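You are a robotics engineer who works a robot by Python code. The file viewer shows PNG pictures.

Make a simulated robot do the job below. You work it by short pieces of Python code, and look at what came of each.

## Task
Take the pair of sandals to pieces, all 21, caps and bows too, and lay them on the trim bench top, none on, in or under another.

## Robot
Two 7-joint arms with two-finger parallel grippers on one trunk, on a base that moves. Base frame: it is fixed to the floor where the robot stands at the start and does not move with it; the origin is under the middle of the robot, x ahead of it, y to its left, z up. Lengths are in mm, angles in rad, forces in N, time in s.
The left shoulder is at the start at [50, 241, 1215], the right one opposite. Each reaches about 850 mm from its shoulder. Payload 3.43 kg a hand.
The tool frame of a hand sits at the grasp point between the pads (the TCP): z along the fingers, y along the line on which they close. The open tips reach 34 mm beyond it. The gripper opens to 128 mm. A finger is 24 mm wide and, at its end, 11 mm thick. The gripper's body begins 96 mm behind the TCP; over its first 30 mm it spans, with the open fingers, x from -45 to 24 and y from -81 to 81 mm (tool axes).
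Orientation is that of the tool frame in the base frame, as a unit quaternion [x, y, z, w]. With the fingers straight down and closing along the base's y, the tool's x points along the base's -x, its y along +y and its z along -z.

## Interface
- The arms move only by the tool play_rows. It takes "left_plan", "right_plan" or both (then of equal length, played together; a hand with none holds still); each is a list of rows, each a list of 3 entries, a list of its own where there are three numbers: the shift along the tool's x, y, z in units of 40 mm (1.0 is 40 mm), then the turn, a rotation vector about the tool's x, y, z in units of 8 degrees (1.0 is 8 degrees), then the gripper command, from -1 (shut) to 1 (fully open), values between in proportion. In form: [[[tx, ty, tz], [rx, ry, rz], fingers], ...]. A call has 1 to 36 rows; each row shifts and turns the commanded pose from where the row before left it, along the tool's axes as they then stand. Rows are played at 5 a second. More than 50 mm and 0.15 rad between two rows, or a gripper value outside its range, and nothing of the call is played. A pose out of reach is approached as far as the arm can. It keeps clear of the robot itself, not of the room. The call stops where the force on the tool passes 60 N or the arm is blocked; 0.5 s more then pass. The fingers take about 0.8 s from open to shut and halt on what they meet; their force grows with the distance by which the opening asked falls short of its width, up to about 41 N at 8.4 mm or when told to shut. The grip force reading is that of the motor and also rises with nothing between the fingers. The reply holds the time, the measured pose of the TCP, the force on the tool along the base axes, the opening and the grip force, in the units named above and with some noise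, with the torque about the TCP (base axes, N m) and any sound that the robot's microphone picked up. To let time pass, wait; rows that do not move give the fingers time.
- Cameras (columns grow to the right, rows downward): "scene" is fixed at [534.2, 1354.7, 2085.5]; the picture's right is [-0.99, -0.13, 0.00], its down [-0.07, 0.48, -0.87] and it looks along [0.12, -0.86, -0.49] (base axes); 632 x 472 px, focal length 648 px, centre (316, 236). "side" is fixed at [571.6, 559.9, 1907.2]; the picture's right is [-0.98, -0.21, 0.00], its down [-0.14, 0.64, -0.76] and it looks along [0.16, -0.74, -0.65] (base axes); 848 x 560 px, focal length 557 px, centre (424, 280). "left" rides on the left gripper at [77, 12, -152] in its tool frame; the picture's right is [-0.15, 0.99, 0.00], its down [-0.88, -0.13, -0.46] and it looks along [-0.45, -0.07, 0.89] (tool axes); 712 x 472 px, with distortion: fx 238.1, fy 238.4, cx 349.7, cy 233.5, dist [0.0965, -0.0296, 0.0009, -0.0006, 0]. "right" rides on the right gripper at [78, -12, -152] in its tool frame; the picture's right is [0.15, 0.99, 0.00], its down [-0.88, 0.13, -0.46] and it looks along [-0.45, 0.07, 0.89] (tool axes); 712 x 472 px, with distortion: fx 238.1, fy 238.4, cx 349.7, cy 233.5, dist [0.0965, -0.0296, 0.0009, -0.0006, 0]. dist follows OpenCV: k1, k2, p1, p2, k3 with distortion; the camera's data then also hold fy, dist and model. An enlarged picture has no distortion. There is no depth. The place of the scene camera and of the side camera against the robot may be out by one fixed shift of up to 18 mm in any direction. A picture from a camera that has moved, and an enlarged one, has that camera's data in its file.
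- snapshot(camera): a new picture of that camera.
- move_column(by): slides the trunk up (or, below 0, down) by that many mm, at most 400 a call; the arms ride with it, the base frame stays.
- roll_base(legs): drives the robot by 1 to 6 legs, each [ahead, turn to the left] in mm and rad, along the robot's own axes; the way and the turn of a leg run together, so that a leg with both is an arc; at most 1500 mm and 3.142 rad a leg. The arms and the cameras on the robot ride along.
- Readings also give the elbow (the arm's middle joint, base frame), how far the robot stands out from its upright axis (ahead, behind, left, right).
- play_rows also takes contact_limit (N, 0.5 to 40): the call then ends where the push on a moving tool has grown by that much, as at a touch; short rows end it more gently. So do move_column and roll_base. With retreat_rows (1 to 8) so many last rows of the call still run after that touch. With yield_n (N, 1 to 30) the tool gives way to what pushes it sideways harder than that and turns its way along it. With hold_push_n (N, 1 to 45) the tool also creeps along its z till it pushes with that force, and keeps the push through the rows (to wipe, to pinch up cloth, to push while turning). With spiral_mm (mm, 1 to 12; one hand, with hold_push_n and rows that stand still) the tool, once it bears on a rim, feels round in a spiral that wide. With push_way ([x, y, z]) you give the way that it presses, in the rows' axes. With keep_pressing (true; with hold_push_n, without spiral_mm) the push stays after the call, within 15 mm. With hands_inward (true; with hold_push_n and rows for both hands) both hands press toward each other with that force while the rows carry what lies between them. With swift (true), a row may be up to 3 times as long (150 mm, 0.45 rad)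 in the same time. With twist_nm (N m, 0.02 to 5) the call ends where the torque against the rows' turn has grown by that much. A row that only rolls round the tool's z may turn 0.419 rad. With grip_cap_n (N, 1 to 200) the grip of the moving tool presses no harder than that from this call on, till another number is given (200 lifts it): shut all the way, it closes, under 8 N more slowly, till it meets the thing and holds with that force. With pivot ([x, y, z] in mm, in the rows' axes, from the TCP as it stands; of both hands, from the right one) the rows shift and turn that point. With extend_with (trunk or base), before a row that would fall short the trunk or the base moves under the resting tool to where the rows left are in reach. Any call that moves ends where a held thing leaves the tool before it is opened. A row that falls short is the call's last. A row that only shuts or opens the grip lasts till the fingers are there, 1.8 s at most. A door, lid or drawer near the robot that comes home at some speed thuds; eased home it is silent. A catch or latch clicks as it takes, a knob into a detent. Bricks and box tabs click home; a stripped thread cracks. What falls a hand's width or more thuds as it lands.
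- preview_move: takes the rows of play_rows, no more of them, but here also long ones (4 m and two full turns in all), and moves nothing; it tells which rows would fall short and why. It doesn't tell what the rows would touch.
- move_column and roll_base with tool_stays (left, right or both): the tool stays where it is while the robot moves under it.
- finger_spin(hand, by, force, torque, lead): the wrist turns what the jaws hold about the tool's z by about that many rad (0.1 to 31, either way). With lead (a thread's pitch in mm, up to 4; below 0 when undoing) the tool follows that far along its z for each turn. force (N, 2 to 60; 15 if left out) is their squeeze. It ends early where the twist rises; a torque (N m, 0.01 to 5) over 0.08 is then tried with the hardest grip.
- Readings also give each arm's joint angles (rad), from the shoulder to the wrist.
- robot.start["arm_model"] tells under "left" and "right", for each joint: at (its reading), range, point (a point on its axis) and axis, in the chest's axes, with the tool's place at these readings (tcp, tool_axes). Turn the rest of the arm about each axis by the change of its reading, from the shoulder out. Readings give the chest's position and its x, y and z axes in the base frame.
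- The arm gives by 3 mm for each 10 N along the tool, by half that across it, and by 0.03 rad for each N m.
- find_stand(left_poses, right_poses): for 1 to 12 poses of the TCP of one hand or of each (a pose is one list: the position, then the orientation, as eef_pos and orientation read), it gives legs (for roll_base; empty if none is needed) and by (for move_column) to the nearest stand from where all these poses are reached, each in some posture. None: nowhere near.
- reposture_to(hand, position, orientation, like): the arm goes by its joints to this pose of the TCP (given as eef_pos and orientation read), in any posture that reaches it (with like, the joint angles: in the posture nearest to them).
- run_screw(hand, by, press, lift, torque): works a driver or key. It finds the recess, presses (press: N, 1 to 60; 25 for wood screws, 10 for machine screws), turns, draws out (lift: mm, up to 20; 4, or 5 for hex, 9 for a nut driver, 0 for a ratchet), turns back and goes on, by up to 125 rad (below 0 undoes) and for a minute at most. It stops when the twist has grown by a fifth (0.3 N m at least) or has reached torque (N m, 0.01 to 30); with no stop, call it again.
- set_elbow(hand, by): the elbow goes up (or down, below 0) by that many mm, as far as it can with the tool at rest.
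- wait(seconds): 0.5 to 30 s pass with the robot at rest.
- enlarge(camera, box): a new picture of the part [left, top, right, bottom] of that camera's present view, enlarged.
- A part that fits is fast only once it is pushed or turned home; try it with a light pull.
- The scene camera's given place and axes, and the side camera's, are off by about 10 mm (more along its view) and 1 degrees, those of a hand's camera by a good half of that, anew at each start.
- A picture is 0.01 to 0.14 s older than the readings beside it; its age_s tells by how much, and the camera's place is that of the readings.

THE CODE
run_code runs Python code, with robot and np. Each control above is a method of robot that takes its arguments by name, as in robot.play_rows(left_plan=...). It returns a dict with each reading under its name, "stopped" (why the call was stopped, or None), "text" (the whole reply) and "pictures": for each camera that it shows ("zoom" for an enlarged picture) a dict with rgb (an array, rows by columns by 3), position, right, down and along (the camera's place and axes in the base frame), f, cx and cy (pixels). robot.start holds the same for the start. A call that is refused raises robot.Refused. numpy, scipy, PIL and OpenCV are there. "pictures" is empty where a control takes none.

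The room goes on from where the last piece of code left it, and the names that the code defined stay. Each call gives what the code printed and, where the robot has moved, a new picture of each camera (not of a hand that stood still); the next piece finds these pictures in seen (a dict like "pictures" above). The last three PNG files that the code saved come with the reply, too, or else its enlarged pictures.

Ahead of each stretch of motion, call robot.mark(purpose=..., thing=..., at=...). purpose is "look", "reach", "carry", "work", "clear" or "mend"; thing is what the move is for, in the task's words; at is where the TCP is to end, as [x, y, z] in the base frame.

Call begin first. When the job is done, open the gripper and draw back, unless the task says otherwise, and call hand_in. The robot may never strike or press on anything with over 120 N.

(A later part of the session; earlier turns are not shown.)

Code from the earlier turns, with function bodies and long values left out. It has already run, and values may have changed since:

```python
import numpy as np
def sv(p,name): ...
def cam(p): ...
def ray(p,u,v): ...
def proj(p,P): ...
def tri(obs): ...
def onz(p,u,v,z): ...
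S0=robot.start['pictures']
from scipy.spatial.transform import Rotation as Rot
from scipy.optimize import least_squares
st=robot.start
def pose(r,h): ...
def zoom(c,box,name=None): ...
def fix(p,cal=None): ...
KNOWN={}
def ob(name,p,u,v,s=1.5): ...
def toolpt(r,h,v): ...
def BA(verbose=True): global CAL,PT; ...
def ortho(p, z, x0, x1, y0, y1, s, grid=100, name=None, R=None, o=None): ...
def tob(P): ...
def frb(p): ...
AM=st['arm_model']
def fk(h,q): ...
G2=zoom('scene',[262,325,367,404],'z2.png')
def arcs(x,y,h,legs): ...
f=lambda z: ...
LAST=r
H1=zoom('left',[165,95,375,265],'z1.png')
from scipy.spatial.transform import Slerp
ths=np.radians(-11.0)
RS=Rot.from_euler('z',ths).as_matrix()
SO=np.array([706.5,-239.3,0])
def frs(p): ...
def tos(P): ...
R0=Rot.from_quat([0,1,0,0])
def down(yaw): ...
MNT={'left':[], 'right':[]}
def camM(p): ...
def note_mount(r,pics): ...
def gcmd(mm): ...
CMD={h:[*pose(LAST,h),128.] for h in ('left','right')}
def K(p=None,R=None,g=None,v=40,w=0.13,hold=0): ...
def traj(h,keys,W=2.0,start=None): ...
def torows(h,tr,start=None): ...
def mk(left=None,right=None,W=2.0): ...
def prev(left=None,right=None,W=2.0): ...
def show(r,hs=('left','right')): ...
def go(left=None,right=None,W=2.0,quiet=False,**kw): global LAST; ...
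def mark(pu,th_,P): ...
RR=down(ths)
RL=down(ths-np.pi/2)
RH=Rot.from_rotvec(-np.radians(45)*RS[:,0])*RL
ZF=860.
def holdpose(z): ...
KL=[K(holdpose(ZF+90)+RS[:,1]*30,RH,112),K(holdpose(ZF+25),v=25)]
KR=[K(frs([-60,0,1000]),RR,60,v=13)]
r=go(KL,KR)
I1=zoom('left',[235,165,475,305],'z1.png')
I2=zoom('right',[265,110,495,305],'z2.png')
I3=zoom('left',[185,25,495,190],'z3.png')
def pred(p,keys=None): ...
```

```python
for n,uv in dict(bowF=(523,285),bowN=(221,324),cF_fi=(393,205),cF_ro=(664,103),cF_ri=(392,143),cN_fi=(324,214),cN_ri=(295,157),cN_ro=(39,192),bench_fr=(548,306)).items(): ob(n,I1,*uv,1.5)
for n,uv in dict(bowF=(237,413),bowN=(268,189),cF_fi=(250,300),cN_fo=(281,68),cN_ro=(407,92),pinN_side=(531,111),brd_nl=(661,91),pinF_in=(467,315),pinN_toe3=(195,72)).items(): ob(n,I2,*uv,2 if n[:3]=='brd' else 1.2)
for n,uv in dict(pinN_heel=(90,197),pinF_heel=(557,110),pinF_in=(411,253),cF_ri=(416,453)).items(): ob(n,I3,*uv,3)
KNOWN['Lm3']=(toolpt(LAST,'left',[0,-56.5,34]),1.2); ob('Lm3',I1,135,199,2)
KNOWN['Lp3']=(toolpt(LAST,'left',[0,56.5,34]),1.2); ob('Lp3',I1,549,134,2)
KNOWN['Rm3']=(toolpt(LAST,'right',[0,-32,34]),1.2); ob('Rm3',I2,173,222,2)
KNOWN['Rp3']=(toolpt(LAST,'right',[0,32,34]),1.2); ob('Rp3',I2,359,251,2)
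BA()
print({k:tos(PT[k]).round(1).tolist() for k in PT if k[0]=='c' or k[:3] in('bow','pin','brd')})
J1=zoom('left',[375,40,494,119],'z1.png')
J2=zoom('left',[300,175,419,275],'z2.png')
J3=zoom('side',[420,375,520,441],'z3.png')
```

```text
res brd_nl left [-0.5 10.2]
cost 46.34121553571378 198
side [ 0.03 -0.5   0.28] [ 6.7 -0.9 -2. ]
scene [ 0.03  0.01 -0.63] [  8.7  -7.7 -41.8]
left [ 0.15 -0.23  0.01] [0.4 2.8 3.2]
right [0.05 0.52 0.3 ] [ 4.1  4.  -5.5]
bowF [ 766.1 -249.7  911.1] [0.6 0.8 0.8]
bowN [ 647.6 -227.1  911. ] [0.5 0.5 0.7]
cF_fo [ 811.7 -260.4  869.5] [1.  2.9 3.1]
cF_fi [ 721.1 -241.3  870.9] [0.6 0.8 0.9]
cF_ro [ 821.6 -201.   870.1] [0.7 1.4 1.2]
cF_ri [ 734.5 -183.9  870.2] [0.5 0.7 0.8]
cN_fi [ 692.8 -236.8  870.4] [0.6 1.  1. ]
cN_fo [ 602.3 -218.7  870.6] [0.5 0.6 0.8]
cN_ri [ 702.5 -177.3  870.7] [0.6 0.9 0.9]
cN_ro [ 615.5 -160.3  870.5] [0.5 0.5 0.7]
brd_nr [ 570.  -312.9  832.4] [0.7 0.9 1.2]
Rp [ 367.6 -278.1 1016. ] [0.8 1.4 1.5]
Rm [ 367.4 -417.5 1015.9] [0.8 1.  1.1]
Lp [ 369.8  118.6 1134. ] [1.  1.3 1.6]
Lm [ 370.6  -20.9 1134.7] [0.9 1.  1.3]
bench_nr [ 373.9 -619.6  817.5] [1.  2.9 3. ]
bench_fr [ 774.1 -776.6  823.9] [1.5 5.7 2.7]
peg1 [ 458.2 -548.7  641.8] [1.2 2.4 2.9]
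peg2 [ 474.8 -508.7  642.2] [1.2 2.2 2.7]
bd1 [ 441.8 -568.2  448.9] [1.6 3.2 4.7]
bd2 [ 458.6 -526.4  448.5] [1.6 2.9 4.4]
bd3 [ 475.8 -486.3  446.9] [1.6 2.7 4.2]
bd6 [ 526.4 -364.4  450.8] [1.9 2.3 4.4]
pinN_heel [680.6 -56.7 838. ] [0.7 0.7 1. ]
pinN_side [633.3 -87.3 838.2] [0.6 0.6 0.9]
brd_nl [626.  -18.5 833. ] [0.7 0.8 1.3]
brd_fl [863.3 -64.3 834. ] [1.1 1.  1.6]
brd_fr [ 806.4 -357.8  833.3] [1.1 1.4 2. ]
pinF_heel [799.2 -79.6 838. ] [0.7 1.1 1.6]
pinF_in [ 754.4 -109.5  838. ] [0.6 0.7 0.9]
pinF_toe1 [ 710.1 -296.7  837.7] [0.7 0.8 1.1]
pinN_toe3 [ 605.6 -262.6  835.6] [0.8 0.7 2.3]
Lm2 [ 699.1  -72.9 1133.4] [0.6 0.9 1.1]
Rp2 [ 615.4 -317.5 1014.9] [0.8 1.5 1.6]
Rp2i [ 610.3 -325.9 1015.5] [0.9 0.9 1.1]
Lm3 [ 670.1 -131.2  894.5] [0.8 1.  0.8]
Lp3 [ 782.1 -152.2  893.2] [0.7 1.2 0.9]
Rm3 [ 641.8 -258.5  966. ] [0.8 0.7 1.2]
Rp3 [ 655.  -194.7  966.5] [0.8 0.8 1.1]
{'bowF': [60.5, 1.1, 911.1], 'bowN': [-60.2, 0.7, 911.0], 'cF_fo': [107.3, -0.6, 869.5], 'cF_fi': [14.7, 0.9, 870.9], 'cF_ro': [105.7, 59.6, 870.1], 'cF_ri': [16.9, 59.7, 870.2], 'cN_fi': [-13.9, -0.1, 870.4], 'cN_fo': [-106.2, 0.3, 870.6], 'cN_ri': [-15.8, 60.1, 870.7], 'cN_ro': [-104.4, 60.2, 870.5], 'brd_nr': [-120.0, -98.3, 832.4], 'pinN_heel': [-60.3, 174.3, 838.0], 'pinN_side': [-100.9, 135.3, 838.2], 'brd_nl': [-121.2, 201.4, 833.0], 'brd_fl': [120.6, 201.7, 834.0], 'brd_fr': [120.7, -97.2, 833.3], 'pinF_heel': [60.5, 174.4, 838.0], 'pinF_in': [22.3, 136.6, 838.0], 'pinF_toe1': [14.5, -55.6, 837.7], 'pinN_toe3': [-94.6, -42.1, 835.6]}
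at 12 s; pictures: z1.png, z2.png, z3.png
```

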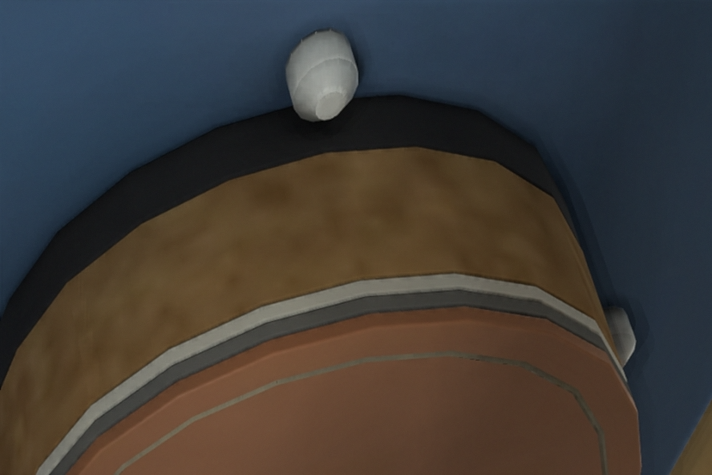

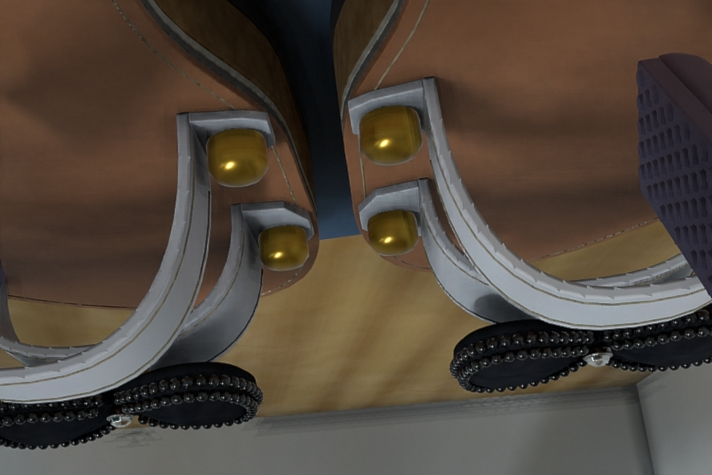

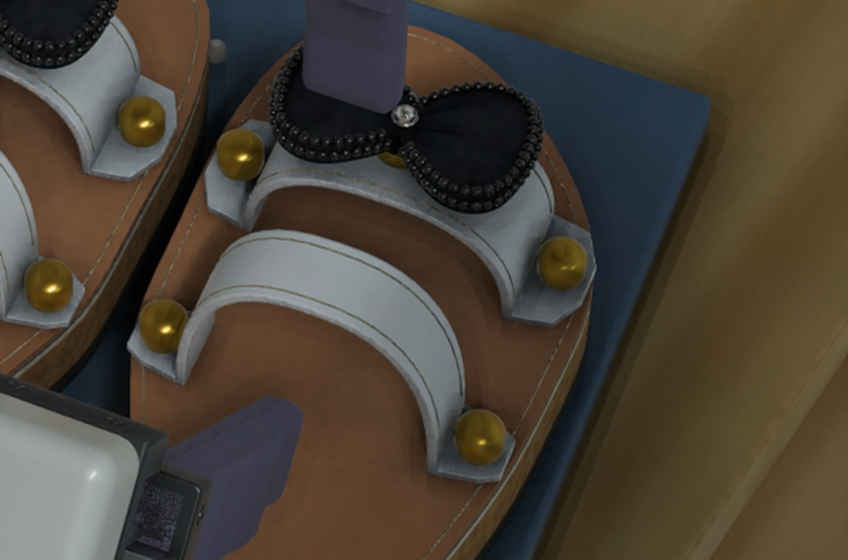

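```python
def onS(p,u,v,ax,val):
    o,d=ray(fix(p),u,v); o=tos(o); d=d@RS
    return (o+d*(val-o[ax])/d[ax]).round(1)
print('heel bottom',onS(J1,400,96,2,833.2))
for n,uv in dict(ob=(400,96),ot=(403,147),cork=(420,275),white=(421,291),grey=(423,309),tan=(425,323)).items(): print(n,onS(J1,*uv,1,170.5))
print('peg',onS(J1,322,30,1,177),onS(J1,326,108,1,174.4))
for n,uv in dict(wallbot=(434,77),wallbot_o=(424,79),foot_top=(422,94),footend=(348,100),arch_under=(600,302),arch_top=(600,311)).items(): print(n,onS(J2,*uv,1,70))
for n,uv in dict(top=(392,165),bot=(388,106),l=(360,138),r=(423,132)).items(): print('cap',n,onS(J2,*uv,1,60))
for n,uv in dict(lobe_bot=(510,321),lobe_top=(512,352)).items(): print(n,onS(J2,*uv,1,17))
print('bow end',onS(J2,450,372,1,1),'front wall',onS(J2,428,179,1,15),onS(J2,418,181,1,15),onS(J2,418,193,1,15))
for n,uv in dict(lobeL=(226,140),lobeR=(324,140),end=(275,100),end2=(262,265),wL=(254,188),wR=(285,191),lobe2L=(216,235),lobe2R=(308,238)).items(): print('bow',n,onS(I2,*uv,2,907))
for n,uv in dict(a=(391,180),b=(438,180)).items(): print('rear strap',n,onS(I2,*uv,2,905))
for n,uv in dict(a=(238,84),b=(319,90)).items(): print('front strap',n,onS(I2,*uv,2,872))
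for n,uv in dict(a=(213,317),b=(282,315)).items(): print('front strap F',n,onS(I2,*uv,2,872))
def orthoS(p,z,a0,a1,l0,l1,s,grid=20,name=None): return ortho(p,z,a0,a1,l0,l1,s,grid,name,RS,SO)
orthoS(I2,907,-110,-10,-50,90,7,10,'z1.png');
orthoS(H1,861,-130,130,-110,210,3.2,20,'z2.png');
```

```text
heel bottom [ 70.4 166.8 833.2]
ob [ 68.6 170.5 837.8]
ot [ 67.4 170.5 844.2]
cork [ 65.6 170.5 859.6]
white [ 65.3 170.5 861.5]
grey [ 65.  170.5 863.5]
tan [ 64.8 170.5 865.1]
peg [ 60.3 177.  836. ] [ 59.9 174.4 842.4]
wallbot [ 27.1  70.  863.6]
wallbot_o [ 25.   70.  863.7]
foot_top [ 24.1  70.  867. ]
footend [  9.1  70.  866. ]
arch_under [ 51.2  70.  915.2]
arch_top [ 50.9  70.  916.9]
cap top [ 16.3  60.  877.3]
cap bot [ 17.2  60.  863.7]
cap l [ 10.4  60.  870.1]
cap r [ 23.7  60.  870.8]
lobe_bot [ 39.4  17.  902.6]
lobe_top [ 38.6  17.  910.1]
bow end [ 24.3   1.  909.4] front wall [ 25.3  15.  863. ] [ 22.8  15.  863.2] [ 22.4  15.  866.3]
bow lobeL [-77.6 -19.2 907. ]
bow lobeR [-83.6  21.7 907. ]
bow end [-96.6  -1.1 907. ]
bow end2 [-22.9   3.3 907. ]
bow wL [-58.7  -5.  907. ]
bow wR [-59.4   8.7 907. ]
bow lobe2L [-34.6 -19.3 907. ]
bow lobe2R [-39.1  22.3 907. ]
rear strap a [-70.5  54.2 905. ]
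rear strap b [-73.5  74.7 905. ]
front strap a [-96.  -18.2 872. ]
front strap b [-99.   19.2 872. ]
front strap F a [ 27.3 -18.  872. ]
front strap F b [ 20.7  19.6 872. ]
at 12 s; pictures: z1.png, z2.png
```

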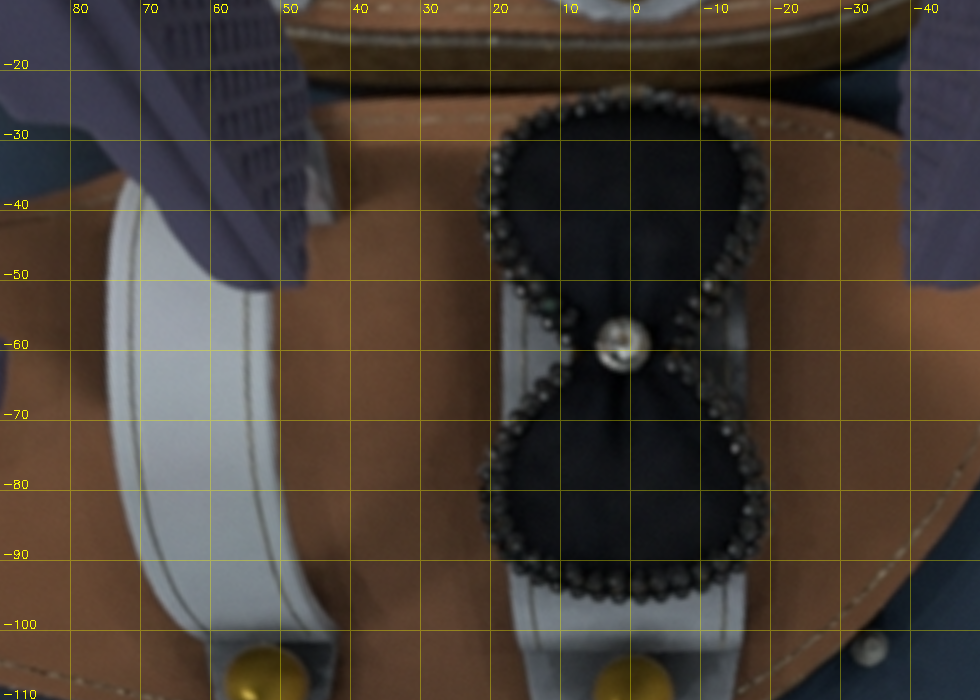

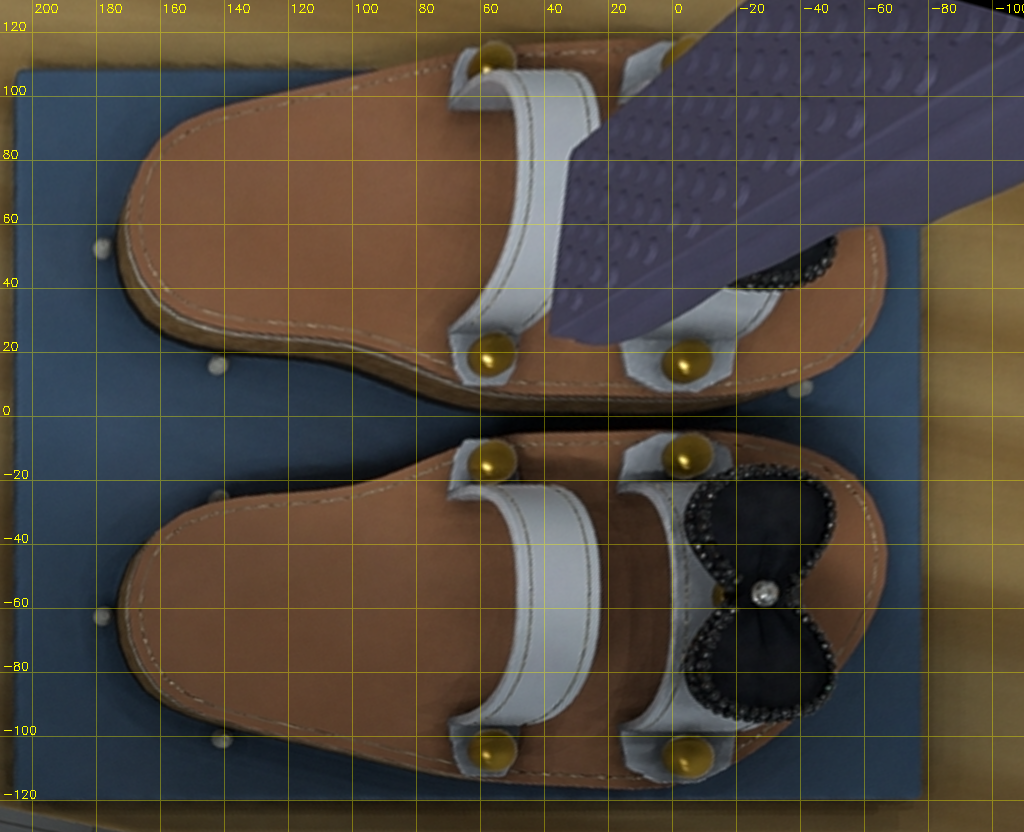

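```python
ZF=863.
mark('reach','bow of the near sandal',frs([-60.2,0.6,936.5]))
r=go([K(holdpose(ZF+2),v=8)],[K(frs([-60.6,0.2,960]),None,50,v=25),K(frs([-60.6,0.2,936.5]),v=12)])
mark('work','sandals (hold them down)',holdpose(ZF))
pw=[float(x) for x in RH.inv().apply([0,0,-1])]
r=robot.play_rows(left_plan=[[[0,0,0],[0,0,0],gcmd(112)]]*6,hold_push_n=34,push_way=pw,keep_pressing=True); LAST=r; show(r)
```

```text
left S [-4.000e-01  1.235e+02  8.981e+02] err [-0.4 -0.1  0.6] [ 0.001 -0.    -0.001] F [-0.1, 0.5, 0.3] T [0.0, -0.03, 0.02] gap 113.2 gf 0.2 elbowB [  -6. 1031. 1130.]
right S [-59.1   1.6 938.5] err [1.5 1.4 2. ] [0.002 0.002 0.002] F [0.2, -0.4, 0.7] T [-0.01, 0.01, -0.01] gap 50.4 gf 0.0 elbowB [  29.  232. 1348.]
t 14.3 stopped None ["left joints allow a turn about the tool's z of: [2.793, -3.316]", "right joints allow a turn about the tool's z of: [1.745, -4.014]", 'stops so far: 1']
left S [  1.2 117.8 896.1] err [ 1.2 -5.8 -1.4] [-0.048  0.009 -0.005] F [-1.1, -0.9, 33.8] T [-0.48, 0.63, -0.02] gap 113.2 gf 0.1 elbowB [  -6. 1034. 1121.]
right S [-6.210e+01  4.000e-01  9.368e+02] err [-1.5  0.2  0.3] [ 0.002 -0.     0.002] F [0.2, -0.1, -0.5] T [0.0, 0.0, -0.01] gap 50.4 gf 0.1 elbowB [  26.  231. 1346.]
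t 15.7 stopped None ["left joints allow a turn about the tool's z of: [6.283, -3.84]", 'stops so far: 1']
at 16 s; pictures: scene, right, left, side
```

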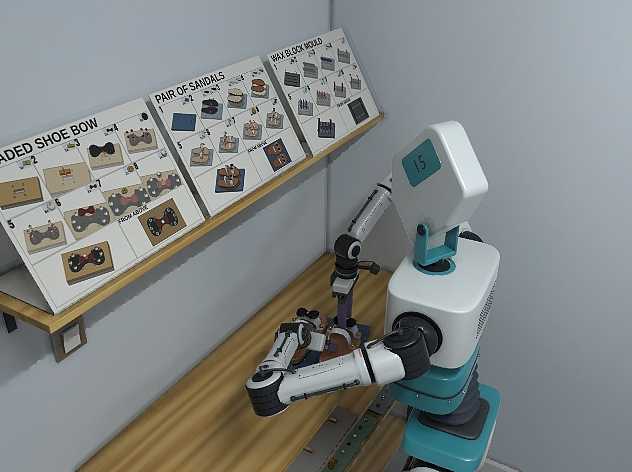

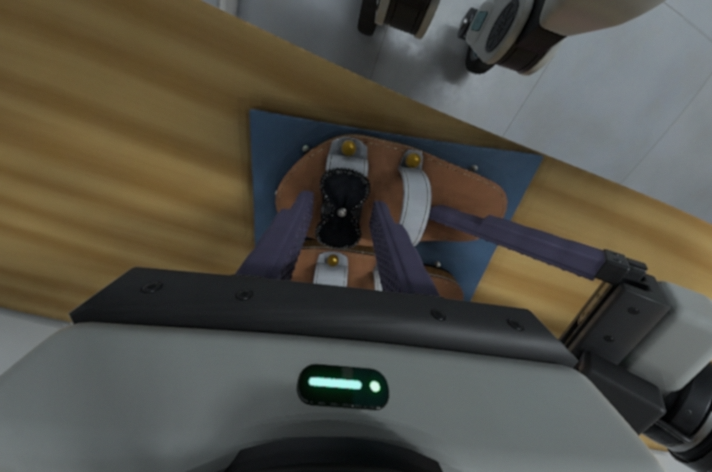

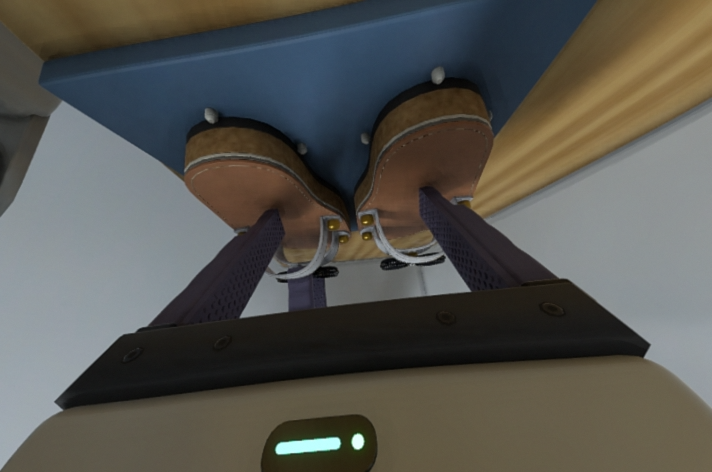

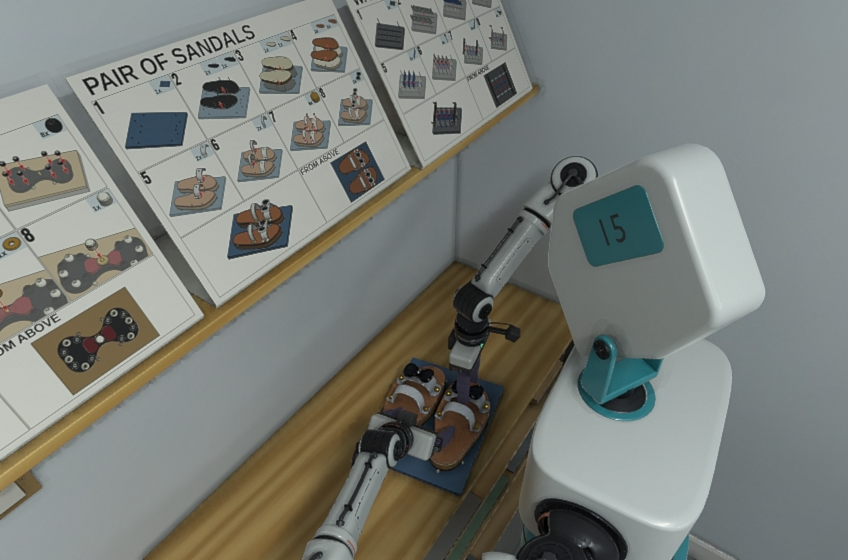

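```python
print(LAST['text'])
def campose(h,p):
    # hand pose from the camera's reported place and the mean mount
    t=np.mean([m[0] for m in MNT[h]],0); Rm=Rot.concatenate([m[1] for m in MNT[h]]).mean()
    R=Rot.from_matrix(camM(p))*Rm.inv(); return np.array(p['position'])-R.apply(t),R
note_mount(LAST,seen)
for h in MNT: print(h,[m[0].round(1).tolist() for m in MNT[h]],tos(campose(h,seen[h])[0]).round(1))
K1=zoom('left',[245,205,385,315],'z1.png')
K2=zoom('right',[275,135,435,275],'z2.png')
K3=zoom('side',[420,365,520,431],'z3.png')
pred(K1,['bowN','cN_ri','cN_fi','cF_ri','cF_fi']);pred(K2,['bowN','cN_ro','cN_fo','cF_fi'])
```

```text
time_s: 15.7
left_eef_pos: [730.2, -123.9, 896.1]
left_orientation: [0.707, 0.58, -0.313, 0.257]
left_contact_force: [-1.1, -0.9, 33.8]
left_mean force: [-0.15, 1.33, 21.05]
left_still pressing with: 34
left_torque: [-0.48, 0.63, -0.02]
left_finger_gap: 113.2
left_grasp_force: 0.1
left_joint angles: [1.229, 0.574, -1.681, 1.838, 1.395, -0.55, -0.246]
left_elbow: [767.1, 341.1, 1121.1]
right_eef_pos: [645.6, -227.1, 936.8]
right_orientation: [0.095, 0.995, 0.001, 0.0]
right_contact_force: [0.2, -0.1, -0.5]
right_mean force: [-0.17, -0.14, -0.05]
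right_torque: [0.0, 0.0, -0.01]
right_finger_gap: 50.4
right_grasp_force: 0.1
right_joint angles: [-0.979, 2.531, 0.719, 2.136, 1.782, -0.934, 1.117]
right_elbow: [485.5, -411.4, 1345.8]
left joints allow a turn about the tool's z of: [6.283, -3.84]
trunk travel left (down, up): [-386.0, 15.0]
robot x, y, heading: [348.5, 58.9, -0.319]
stands out: [490.0, 280.0, 453.0, 479.0]
chest position: [351.2, 63.8, 1214.1]
chest axes: [[0.9497, -0.3131, 0.0022], [0.3131, 0.9497, -0.0005], [-0.002, 0.0011, 1.0]]
stops so far: 1
left [[76.1, 11.8, -151.0], [75.7, 11.3, -152.6], [77.1, 13.2, -150.1], [77.4, 12.9, -153.3]] [  2.5 119.4 896.5]
right [[75.3, -12.6, -153.5], [75.0, -10.4, -153.9], [74.8, -11.1, -152.5], [74.1, -10.5, -154.8]] [-6.140e+01  9.000e-01  9.379e+02]
{'bowN': (323, 309), 'cN_ri': (434, 81), 'cN_fi': (477, 143), 'cF_ri': (579, 60), 'cF_fi': (579, 131)}
{'bowN': (312, 261), 'cN_ro': (553, 84), 'cN_fo': (336, 44), 'cF_fi': (284, 424)}
at 16 s; pictures: z1.png, z2.png, z3.png
```

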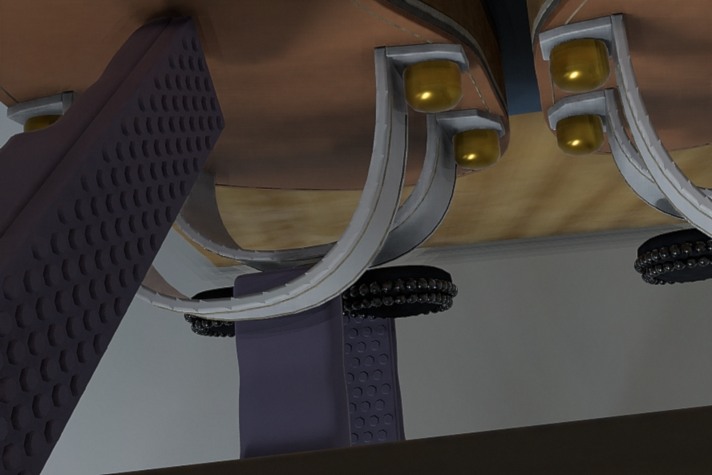

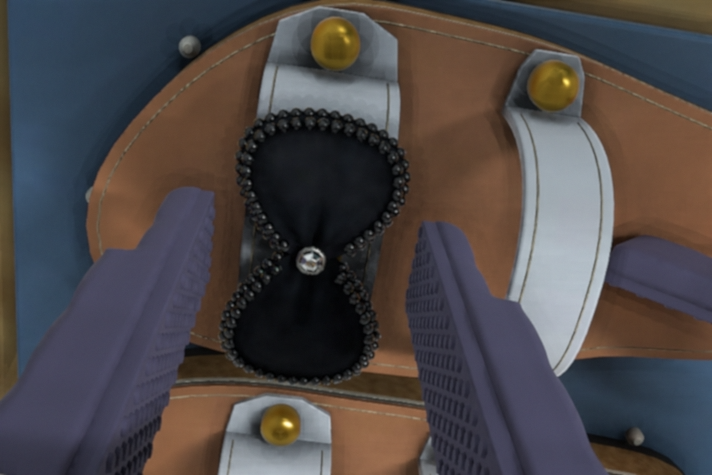

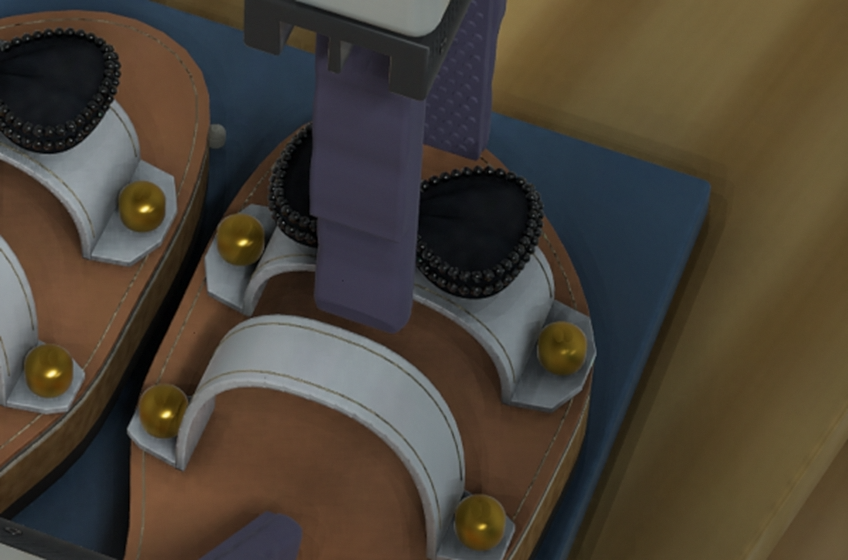

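```python
print(onS(K1,236,274,1,35),onS(K1,308,265,1,35))
def grip(h,mm,n=1,**kw):
    global LAST
    r=robot.play_rows(**{h+'_plan':[[[0,0,0],[0,0,0],gcmd(mm)]]*n},**kw); CMD[h][2]=mm; LAST=r; return r
mark('work','bow of the near sandal',frs([-60.2,0.6,950]))
r=grip('right',0,grip_cap_n=28); show(r,['right'])
r=go(None,[K(CMD['right'][0]+[0,0,7],v=2.5)],W=1,contact_limit=16); show(r,['left'])
K1=zoom('left',[225,195,425,325],'z1.png')
```

```text
[-71.9  35.  904.2] [-54.1  35.  904.2]
right S [-6.000e+01  3.000e-01  9.363e+02] err [ 0.6  0.1 -0.2] [-0.002  0.     0.002] F [-1.5, 1.0, 1.4] T [0.04, 0.06, 0.03] gap 31.8 gf 25.9 elbowB [  27.  231. 1343.]
t 17.8 stopped None ["right joints allow a turn about the tool's z of: [1.92, -4.014]", 'stops so far: 1']
right S [-59.    1.6 944.9] err [1.6 1.4 1.4] [-0.002 -0.004  0.002] F [-0.6, 0.3, 0.9] T [-0.04, -0.02, 0.0] gap 31.8 gf 25.5 elbowB [  25.  225. 1348.]
t 18.9 stopped None ["right joints allow a turn about the tool's z of: [1.92, -4.014]", 'heard: pop', 'stops so far: 1']
left S [  1.  117.9 896.1] err [ 1.  -5.7 -1.4] [-0.049  0.007  0.002] F [0.6, -0.3, 32.8] T [-0.49, 0.6, 0.06] gap 113.2 gf 0.3 elbowB [  -7. 1031. 1120.]
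t 18.9 stopped None ["right joints allow a turn about the tool's z of: [1.92, -4.014]", 'heard: pop', 'stops so far: 1']
at 19 s; pictures: scene, right, side, z1.png
```

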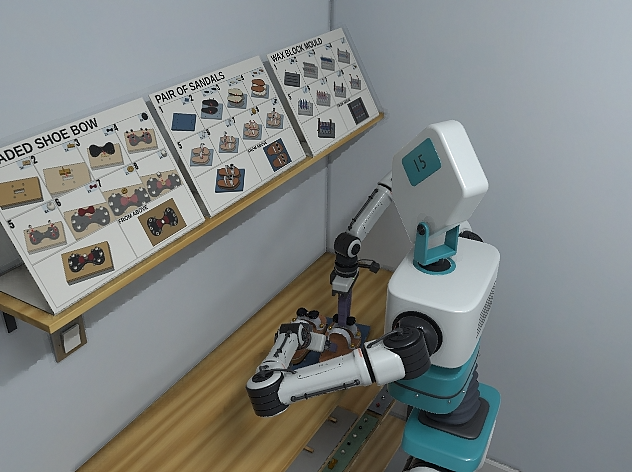

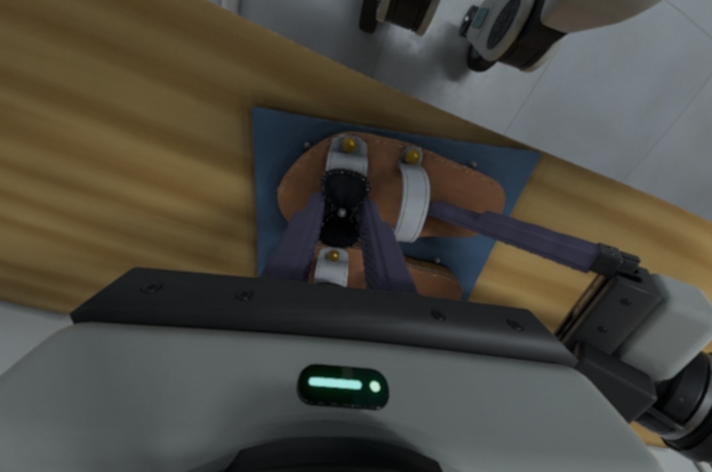

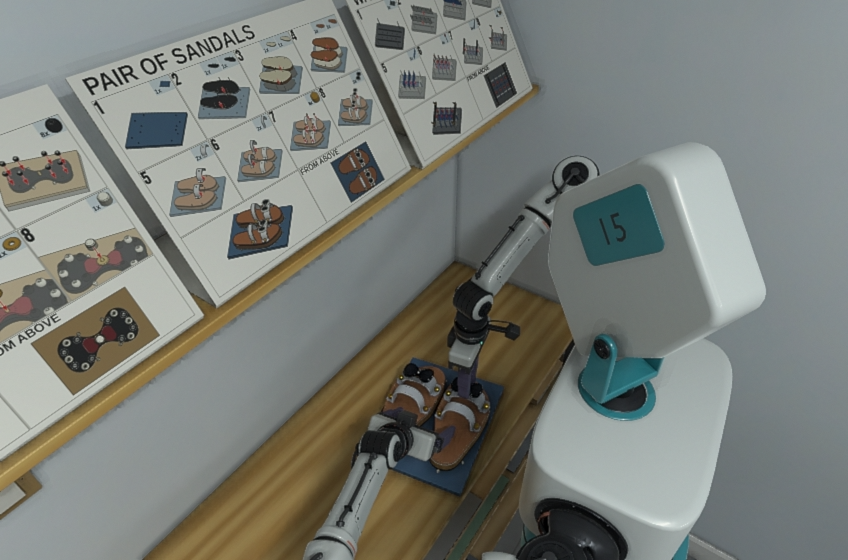

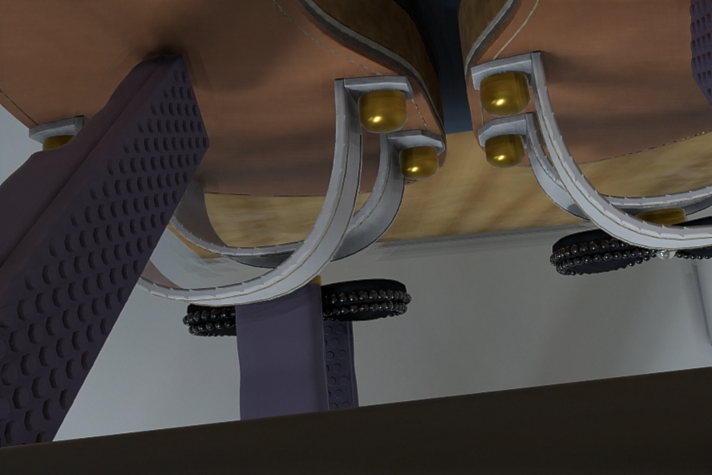

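```python
print(onS(G2,489,367,1,201.5),onS(G2,489,386,1,201.5),onS(G2,24,257,1,201.5),onS(G2,26,275,1,201.5))
ZB=819.5
dst=np.array([-60,-184])
mark('carry','bow of the near sandal',frs([*dst,ZB+39]))
r=go(None,[K(frs([-60.6,0.2,962]),v=15),K(frs([-60,-130,945]),v=40),K(frs([*dst,900]),v=35),K(frs([*dst,ZB+39+6]),v=20)])
r=go(None,[K(frs([*dst,ZB+39-4]),v=2)],W=0.5,contact_limit=2.5)
```

```text
[-119.8  201.5  833.9] [-120.2  201.5  822. ] [120.9 201.5 832.2] [120.2 201.5 820.8]
right S [ -59.5 -183.2  864.3] err [ 0.5  0.8 -0.2] [-0.004 -0.002  0.002] F [-0.3, -0.7, -0.4] T [0.01, 0.02, 0.03] gap 31.6 gf 25.4 elbowB [ -36.  133. 1293.]
t 21.2 stopped None ["right joints allow a turn about the tool's z of: [2.443, -3.491]", 'stops so far: 1']
right S [ -60.3 -184.7  859.1] err [0. 0. 0.] [0. 0. 0.] F [1.0, -0.5, -0.2] T [0.01, -0.01, -0.01] gap 31.6 gf 24.7 elbowB [ -28.  139. 1296.]
t 22.9 stopped stopped in row 5 (right hand): the force on the tool changed by as much as was asked; the commanded pose now lies on the row's line, as far along as the tool got ["right joints allow a turn about the tool's z of: [2.618, -3.491]", 'stops so far: 1', "stopped in row 5 (right hand): the force on the tool changed by as much as was asked; the commanded pose now lies on the row's line, as far along as the tool got"]
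at 23 s; pictures: scene, right, side
```

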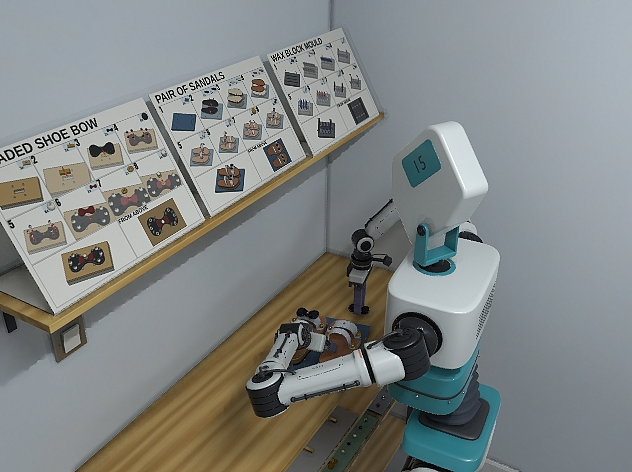

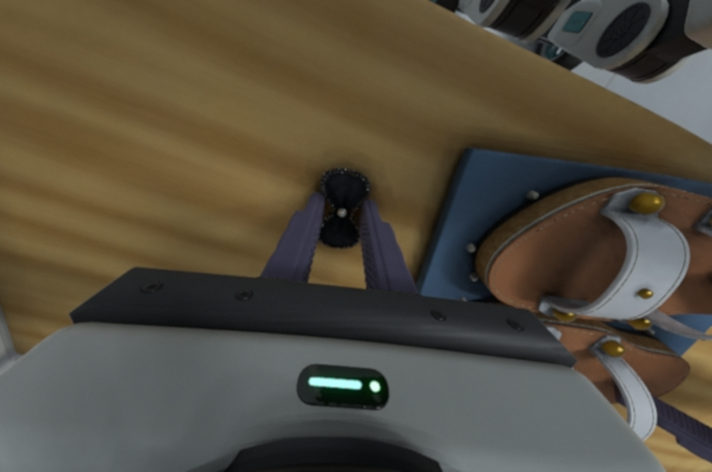

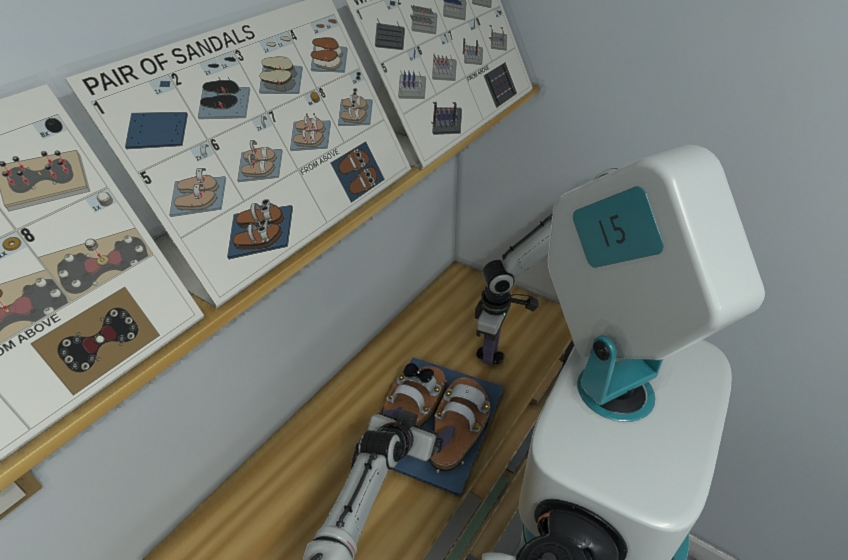

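```python
CMD['right']=[frs([*dst,858.8]),RR,0]
def go(left=None,right=None,W=2.0,quiet=False,**kw):
    global LAST
    trs,pl=mk(left,right,W)
    r=robot.play_rows(**pl,**kw); LAST=r
    for h,t in trs.items():
        if "lies on the row's line" in r['text']:
            P=pose(r,h)[0]; pts_=[CMD[h]]+t; best=None
            for a,b in zip(pts_[:-1],pts_[1:]):
                d=b[0]-a[0]; s=np.clip((P-a[0])@d/max(d@d,1e-9),0,1); q=a[0]+s*d; e=np.linalg.norm(q-P)
                if best is None or e<best[0]: best=(e,q,Slerp([0,1],Rot.concatenate([a[1],b[1]]))(s),b[2])
            CMD[h]=list(best[1:])
        elif r['stopped'] or 'commanded pose is now' in r['text']: CMD[h]=[*pose(r,h),t[-1][2]]
        else: CMD[h]=list(t[-1])
    if not quiet: show(r,list(trs))
    return r
ZB=821.
mark('clear','bow of the near sandal',frs([*dst,890]))
r=grip('right',50)
mark('reach','bow of the far sandal',frs([60.5,0.8,936]))
r=go(None,[K(frs([*dst,890]),v=20),K(frs([10,-90,965]),v=40),K(frs([60.5,0.2,965]),v=35),K(frs([60.5,0.2,936]),v=14)])
```

```text
right S [ 52.3 -18.8 963.7] err [ -8.2 -19.   27.7] [-0.    -0.002 -0.   ] F [0.6, 0.2, 0.8] T [0.01, 0.02, -0.03] gap 49.7 gf 0.1 elbowB [  52.  246. 1311.]
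t 25.8 stopped None ['right hand out of reach, approached as far as the arm can: row 9 (row 9: joint 1, 2 at its end (1 is at the shoulder); short by 12.0 mm and 0.0 rad)', "right joints allow a turn about the tool's z of: [2.094, -3.665]", 'stops so far: 1']
at 26 s; pictures: scene, right, side
```

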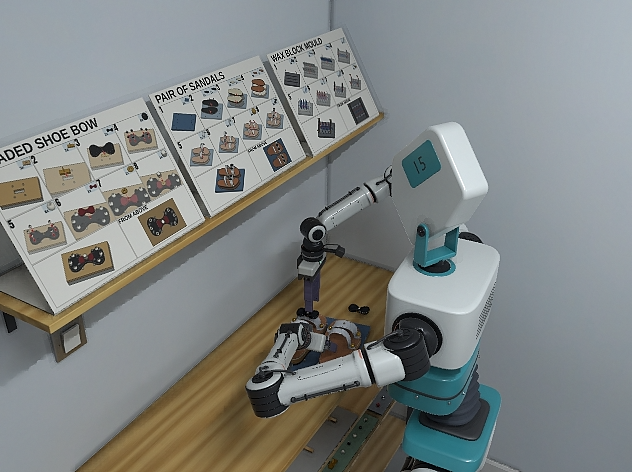

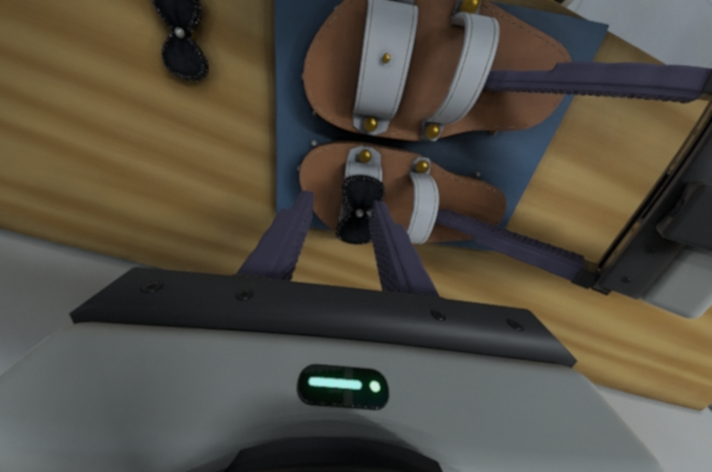

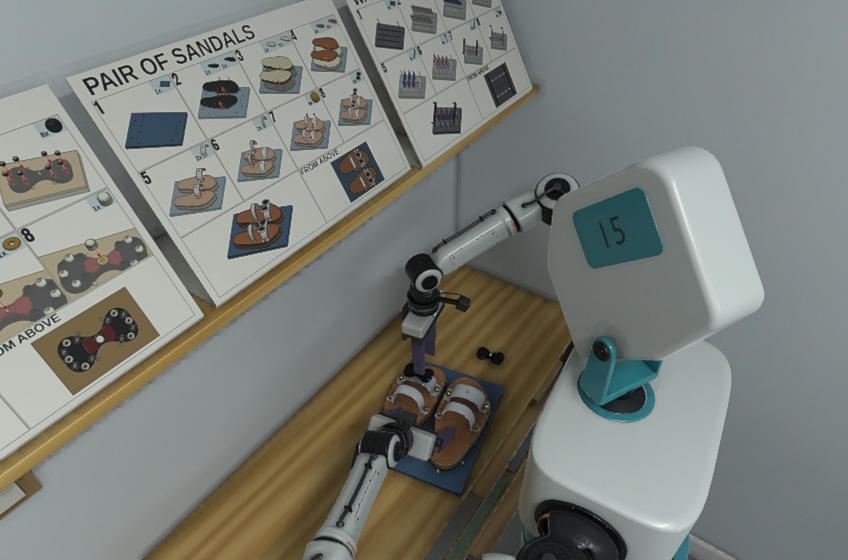

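```python
print(LAST['text'])
def chest(r=None,dh=0,dz=0):
    r=r or LAST; C=np.array(r['chest position'],float); A=np.array(r['chest axes'],float).T
    Rz=Rot.from_euler('z',dh).as_matrix(); return C+[0,0,dz],Rz@A
def ik(h,P,R,q0,ch,mar=0.02):
    C,A=ch; p=A.T@(P-C); M=A.T@R.as_matrix(); rg=np.array(AM[h]['range']); lo,hi=rg[:,0]+mar,rg[:,1]-mar
    q0=np.clip(q0,lo+1e-4,hi-1e-4)
    def f(q):
        t,Rm,_=fk(h,q); return np.r_[t-p,200*Rot.from_matrix(M.T@Rm).as_rotvec(),0.5*(q-q0)]
    s=least_squares(f,q0,bounds=(lo,hi)); t,Rm,Pj=fk(h,s.x)
    return s.x,np.linalg.norm(s.fun[:6]),Pj@A.T+C
q0=np.array(LAST['right_joint angles'])
T={'bowF':[60.5,0,936],'cFro':[113,60,902],'cFro_up':[113,60,965],'cFfo':[114,0,902],'strapFr':[60,60,945],'drop':[100,-240,880],'drop2':[-60,-295,900],'cNfo':[-113,0,902]}
for dh in (0,.2,.3,.36,.42):
  for dz in (0,-80,-150):
    print(dh,dz,{k:round(ik('right',frs(v),RR,q0,chest(dh=dh,dz=dz))[1]) for k,v in T.items()})
```

```text
time_s: 25.8
left_eef_pos: [730.2, -124.0, 896.1]
left_orientation: [0.705, 0.582, -0.313, 0.259]
left_contact_force: [0.3, -0.4, 32.4]
left_still pressing with: 34
left_torque: [-0.51, 0.57, 0.01]
left_finger_gap: 113.2
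left_grasp_force: 0.1
left_joint angles: [1.23, 0.578, -1.677, 1.841, 1.396, -0.552, -0.243]
left_elbow: [764.8, 340.8, 1116.1]
right_eef_pos: [754.3, -267.7, 963.7]
right_orientation: [0.096, 0.995, 0.0, 0.001]
right_contact_force: [0.6, 0.2, 0.8]
right_torque: [0.01, 0.02, -0.03]
right_finger_gap: 49.7
right_grasp_force: 0.1
right_joint angles: [-1.154, 2.564, 0.942, 1.674, 1.904, -1.168, 0.791]
right_elbow: [515.6, -407.6, 1310.6]
right hand out of reach, approached as far as the arm can: row 9 (row 9: joint 1, 2 at its end (1 is at the shoulder); short by 12.0 mm and 0.0 rad)
right joints allow a turn about the tool's z of: [2.094, -3.665]
trunk travel left (down, up): [-384.0, 17.0]
robot x, y, heading: [348.5, 58.9, -0.319]
stands out: [530.0, 280.0, 453.0, 470.0]
chest position: [351.1, 63.5, 1211.3]
chest axes: [[0.9497, -0.3131, 0.0022], [0.3131, 0.9497, -0.0004], [-0.002, 0.0011, 1.0]]
stops so far: 1
0 0 {'bowF': 25, 'cFro': 88, 'cFro_up': 69, 'cFfo': 63, 'strapFr': 50, 'drop': 21, 'drop2': 0, 'cNfo': 0}
0 -80 {'bowF': 7, 'cFro': 65, 'cFro_up': 56, 'cFfo': 40, 'strapFr': 34, 'drop': 0, 'drop2': 0, 'cNfo': 0}
0 -150 {'bowF': 2, 'cFro': 55, 'cFro_up': 54, 'cFfo': 30, 'strapFr': 30, 'drop': 0, 'drop2': 0, 'cNfo': 0}
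0.2 0 {'bowF': 0, 'cFro': 25, 'cFro_up': 5, 'cFfo': 1, 'strapFr': 0, 'drop': 0, 'drop2': 0, 'cNfo': 0}
0.2 -80 {'bowF': 0, 'cFro': 1, 'cFro_up': 0, 'cFfo': 0, 'strapFr': 0, 'drop': 0, 'drop2': 0, 'cNfo': 4}
0.2 -150 {'bowF': 0, 'cFro': 0, 'cFro_up': 0, 'cFfo': 0, 'strapFr': 0, 'drop': 0, 'drop2': 0, 'cNfo': 0}
0.3 0 {'bowF': 0, 'cFro': 0, 'cFro_up': 0, 'cFfo': 0, 'strapFr': 0, 'drop': 0, 'drop2': 0, 'cNfo': 11}
0.3 -80 {'bowF': 0, 'cFro': 0, 'cFro_up': 0, 'cFfo': 0, 'strapFr': 0, 'drop': 0, 'drop2': 0, 'cNfo': 19}
0.3 -150 {'bowF': 0, 'cFro': 0, 'cFro_up': 0, 'cFfo': 0, 'strapFr': 0, 'drop': 0, 'drop2': 0, 'cNfo': 11}
0.36 0 {'bowF': 0, 'cFro': 0, 'cFro_up': 0, 'cFfo': 0, 'strapFr': 0, 'drop': 0, 'drop2': 0, 'cNfo': 20}
0.36 -80 {'bowF': 0, 'cFro': 0, 'cFro_up': 0, 'cFfo': 0, 'strapFr': 0, 'drop': 0, 'drop2': 0, 'cNfo': 28}
0.36 -150 {'bowF': 0, 'cFro': 0, 'cFro_up': 0, 'cFfo': 0, 'strapFr': 0, 'drop': 0, 'drop2': 2, 'cNfo': 19}
0.42 0 {'bowF': 0, 'cFro': 0, 'cFro_up': 0, 'cFfo': 0, 'strapFr': 0, 'drop': 0, 'drop2': 0, 'cNfo': 27}
0.42 -80 {'bowF': 0, 'cFro': 0, 'cFro_up': 0, 'cFfo': 0, 'strapFr': 0, 'drop': 0, 'drop2': 0, 'cNfo': 36}
0.42 -150 {'bowF': 0, 'cFro': 0, 'cFro_up': 0, 'cFfo': 0, 'strapFr': 0, 'drop': 0, 'drop2': 10, 'cNfo': 27}
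at 26 s; pictures: none, as the robot has not moved
```

```python
CMD['right']=[pose(LAST,'right')[0],RR,50]
T={'cNfi':[-7,0,902],'cNri':[-9,60,902],'cFri':[9,60,902],'cNro':[-112,60,902],'cNfo':[-113,0,902],'strapNr':[-60,60,945],'drop':[-20,-132,857],'drop2':[-110,-132,857],'d3':[-60,-245,890],'d4':[-60,-300,900]}
print({k:round(ik('right',frs(v),RR,q0,chest())[1]) for k,v in T.items()})
mark('reach','inner front cap of the near sandal',frs([-7,0.2,902]))
r=go(None,[K(frs([-7,0.2,950]),None,28,v=20)])
print(tos(campose('right',robot.snapshot(camera='right')['pictures']['right'])[0]))
```

```text
{'cNfi': 9, 'cNri': 39, 'cFri': 45, 'cNro': 17, 'cNfo': 0, 'strapNr': 10, 'drop': 0, 'drop2': 0, 'd3': 0, 'd4': 0}
right S [ -8.7   2.2 948.5] err [-1.7  2.  -1.5] [-0.001 -0.008  0.002] F [0.5, -0.7, 0.1] T [-0.02, 0.0, 0.01] gap 29.9 gf 0.1 elbowB [  40.  234. 1321.]
t 27.6 stopped None ["right joints allow a turn about the tool's z of: [1.92, -4.014]", 'stops so far: 1']
[ -8.59595815   2.10753098 948.98807331]
at 28 s; pictures: scene, right, side
```

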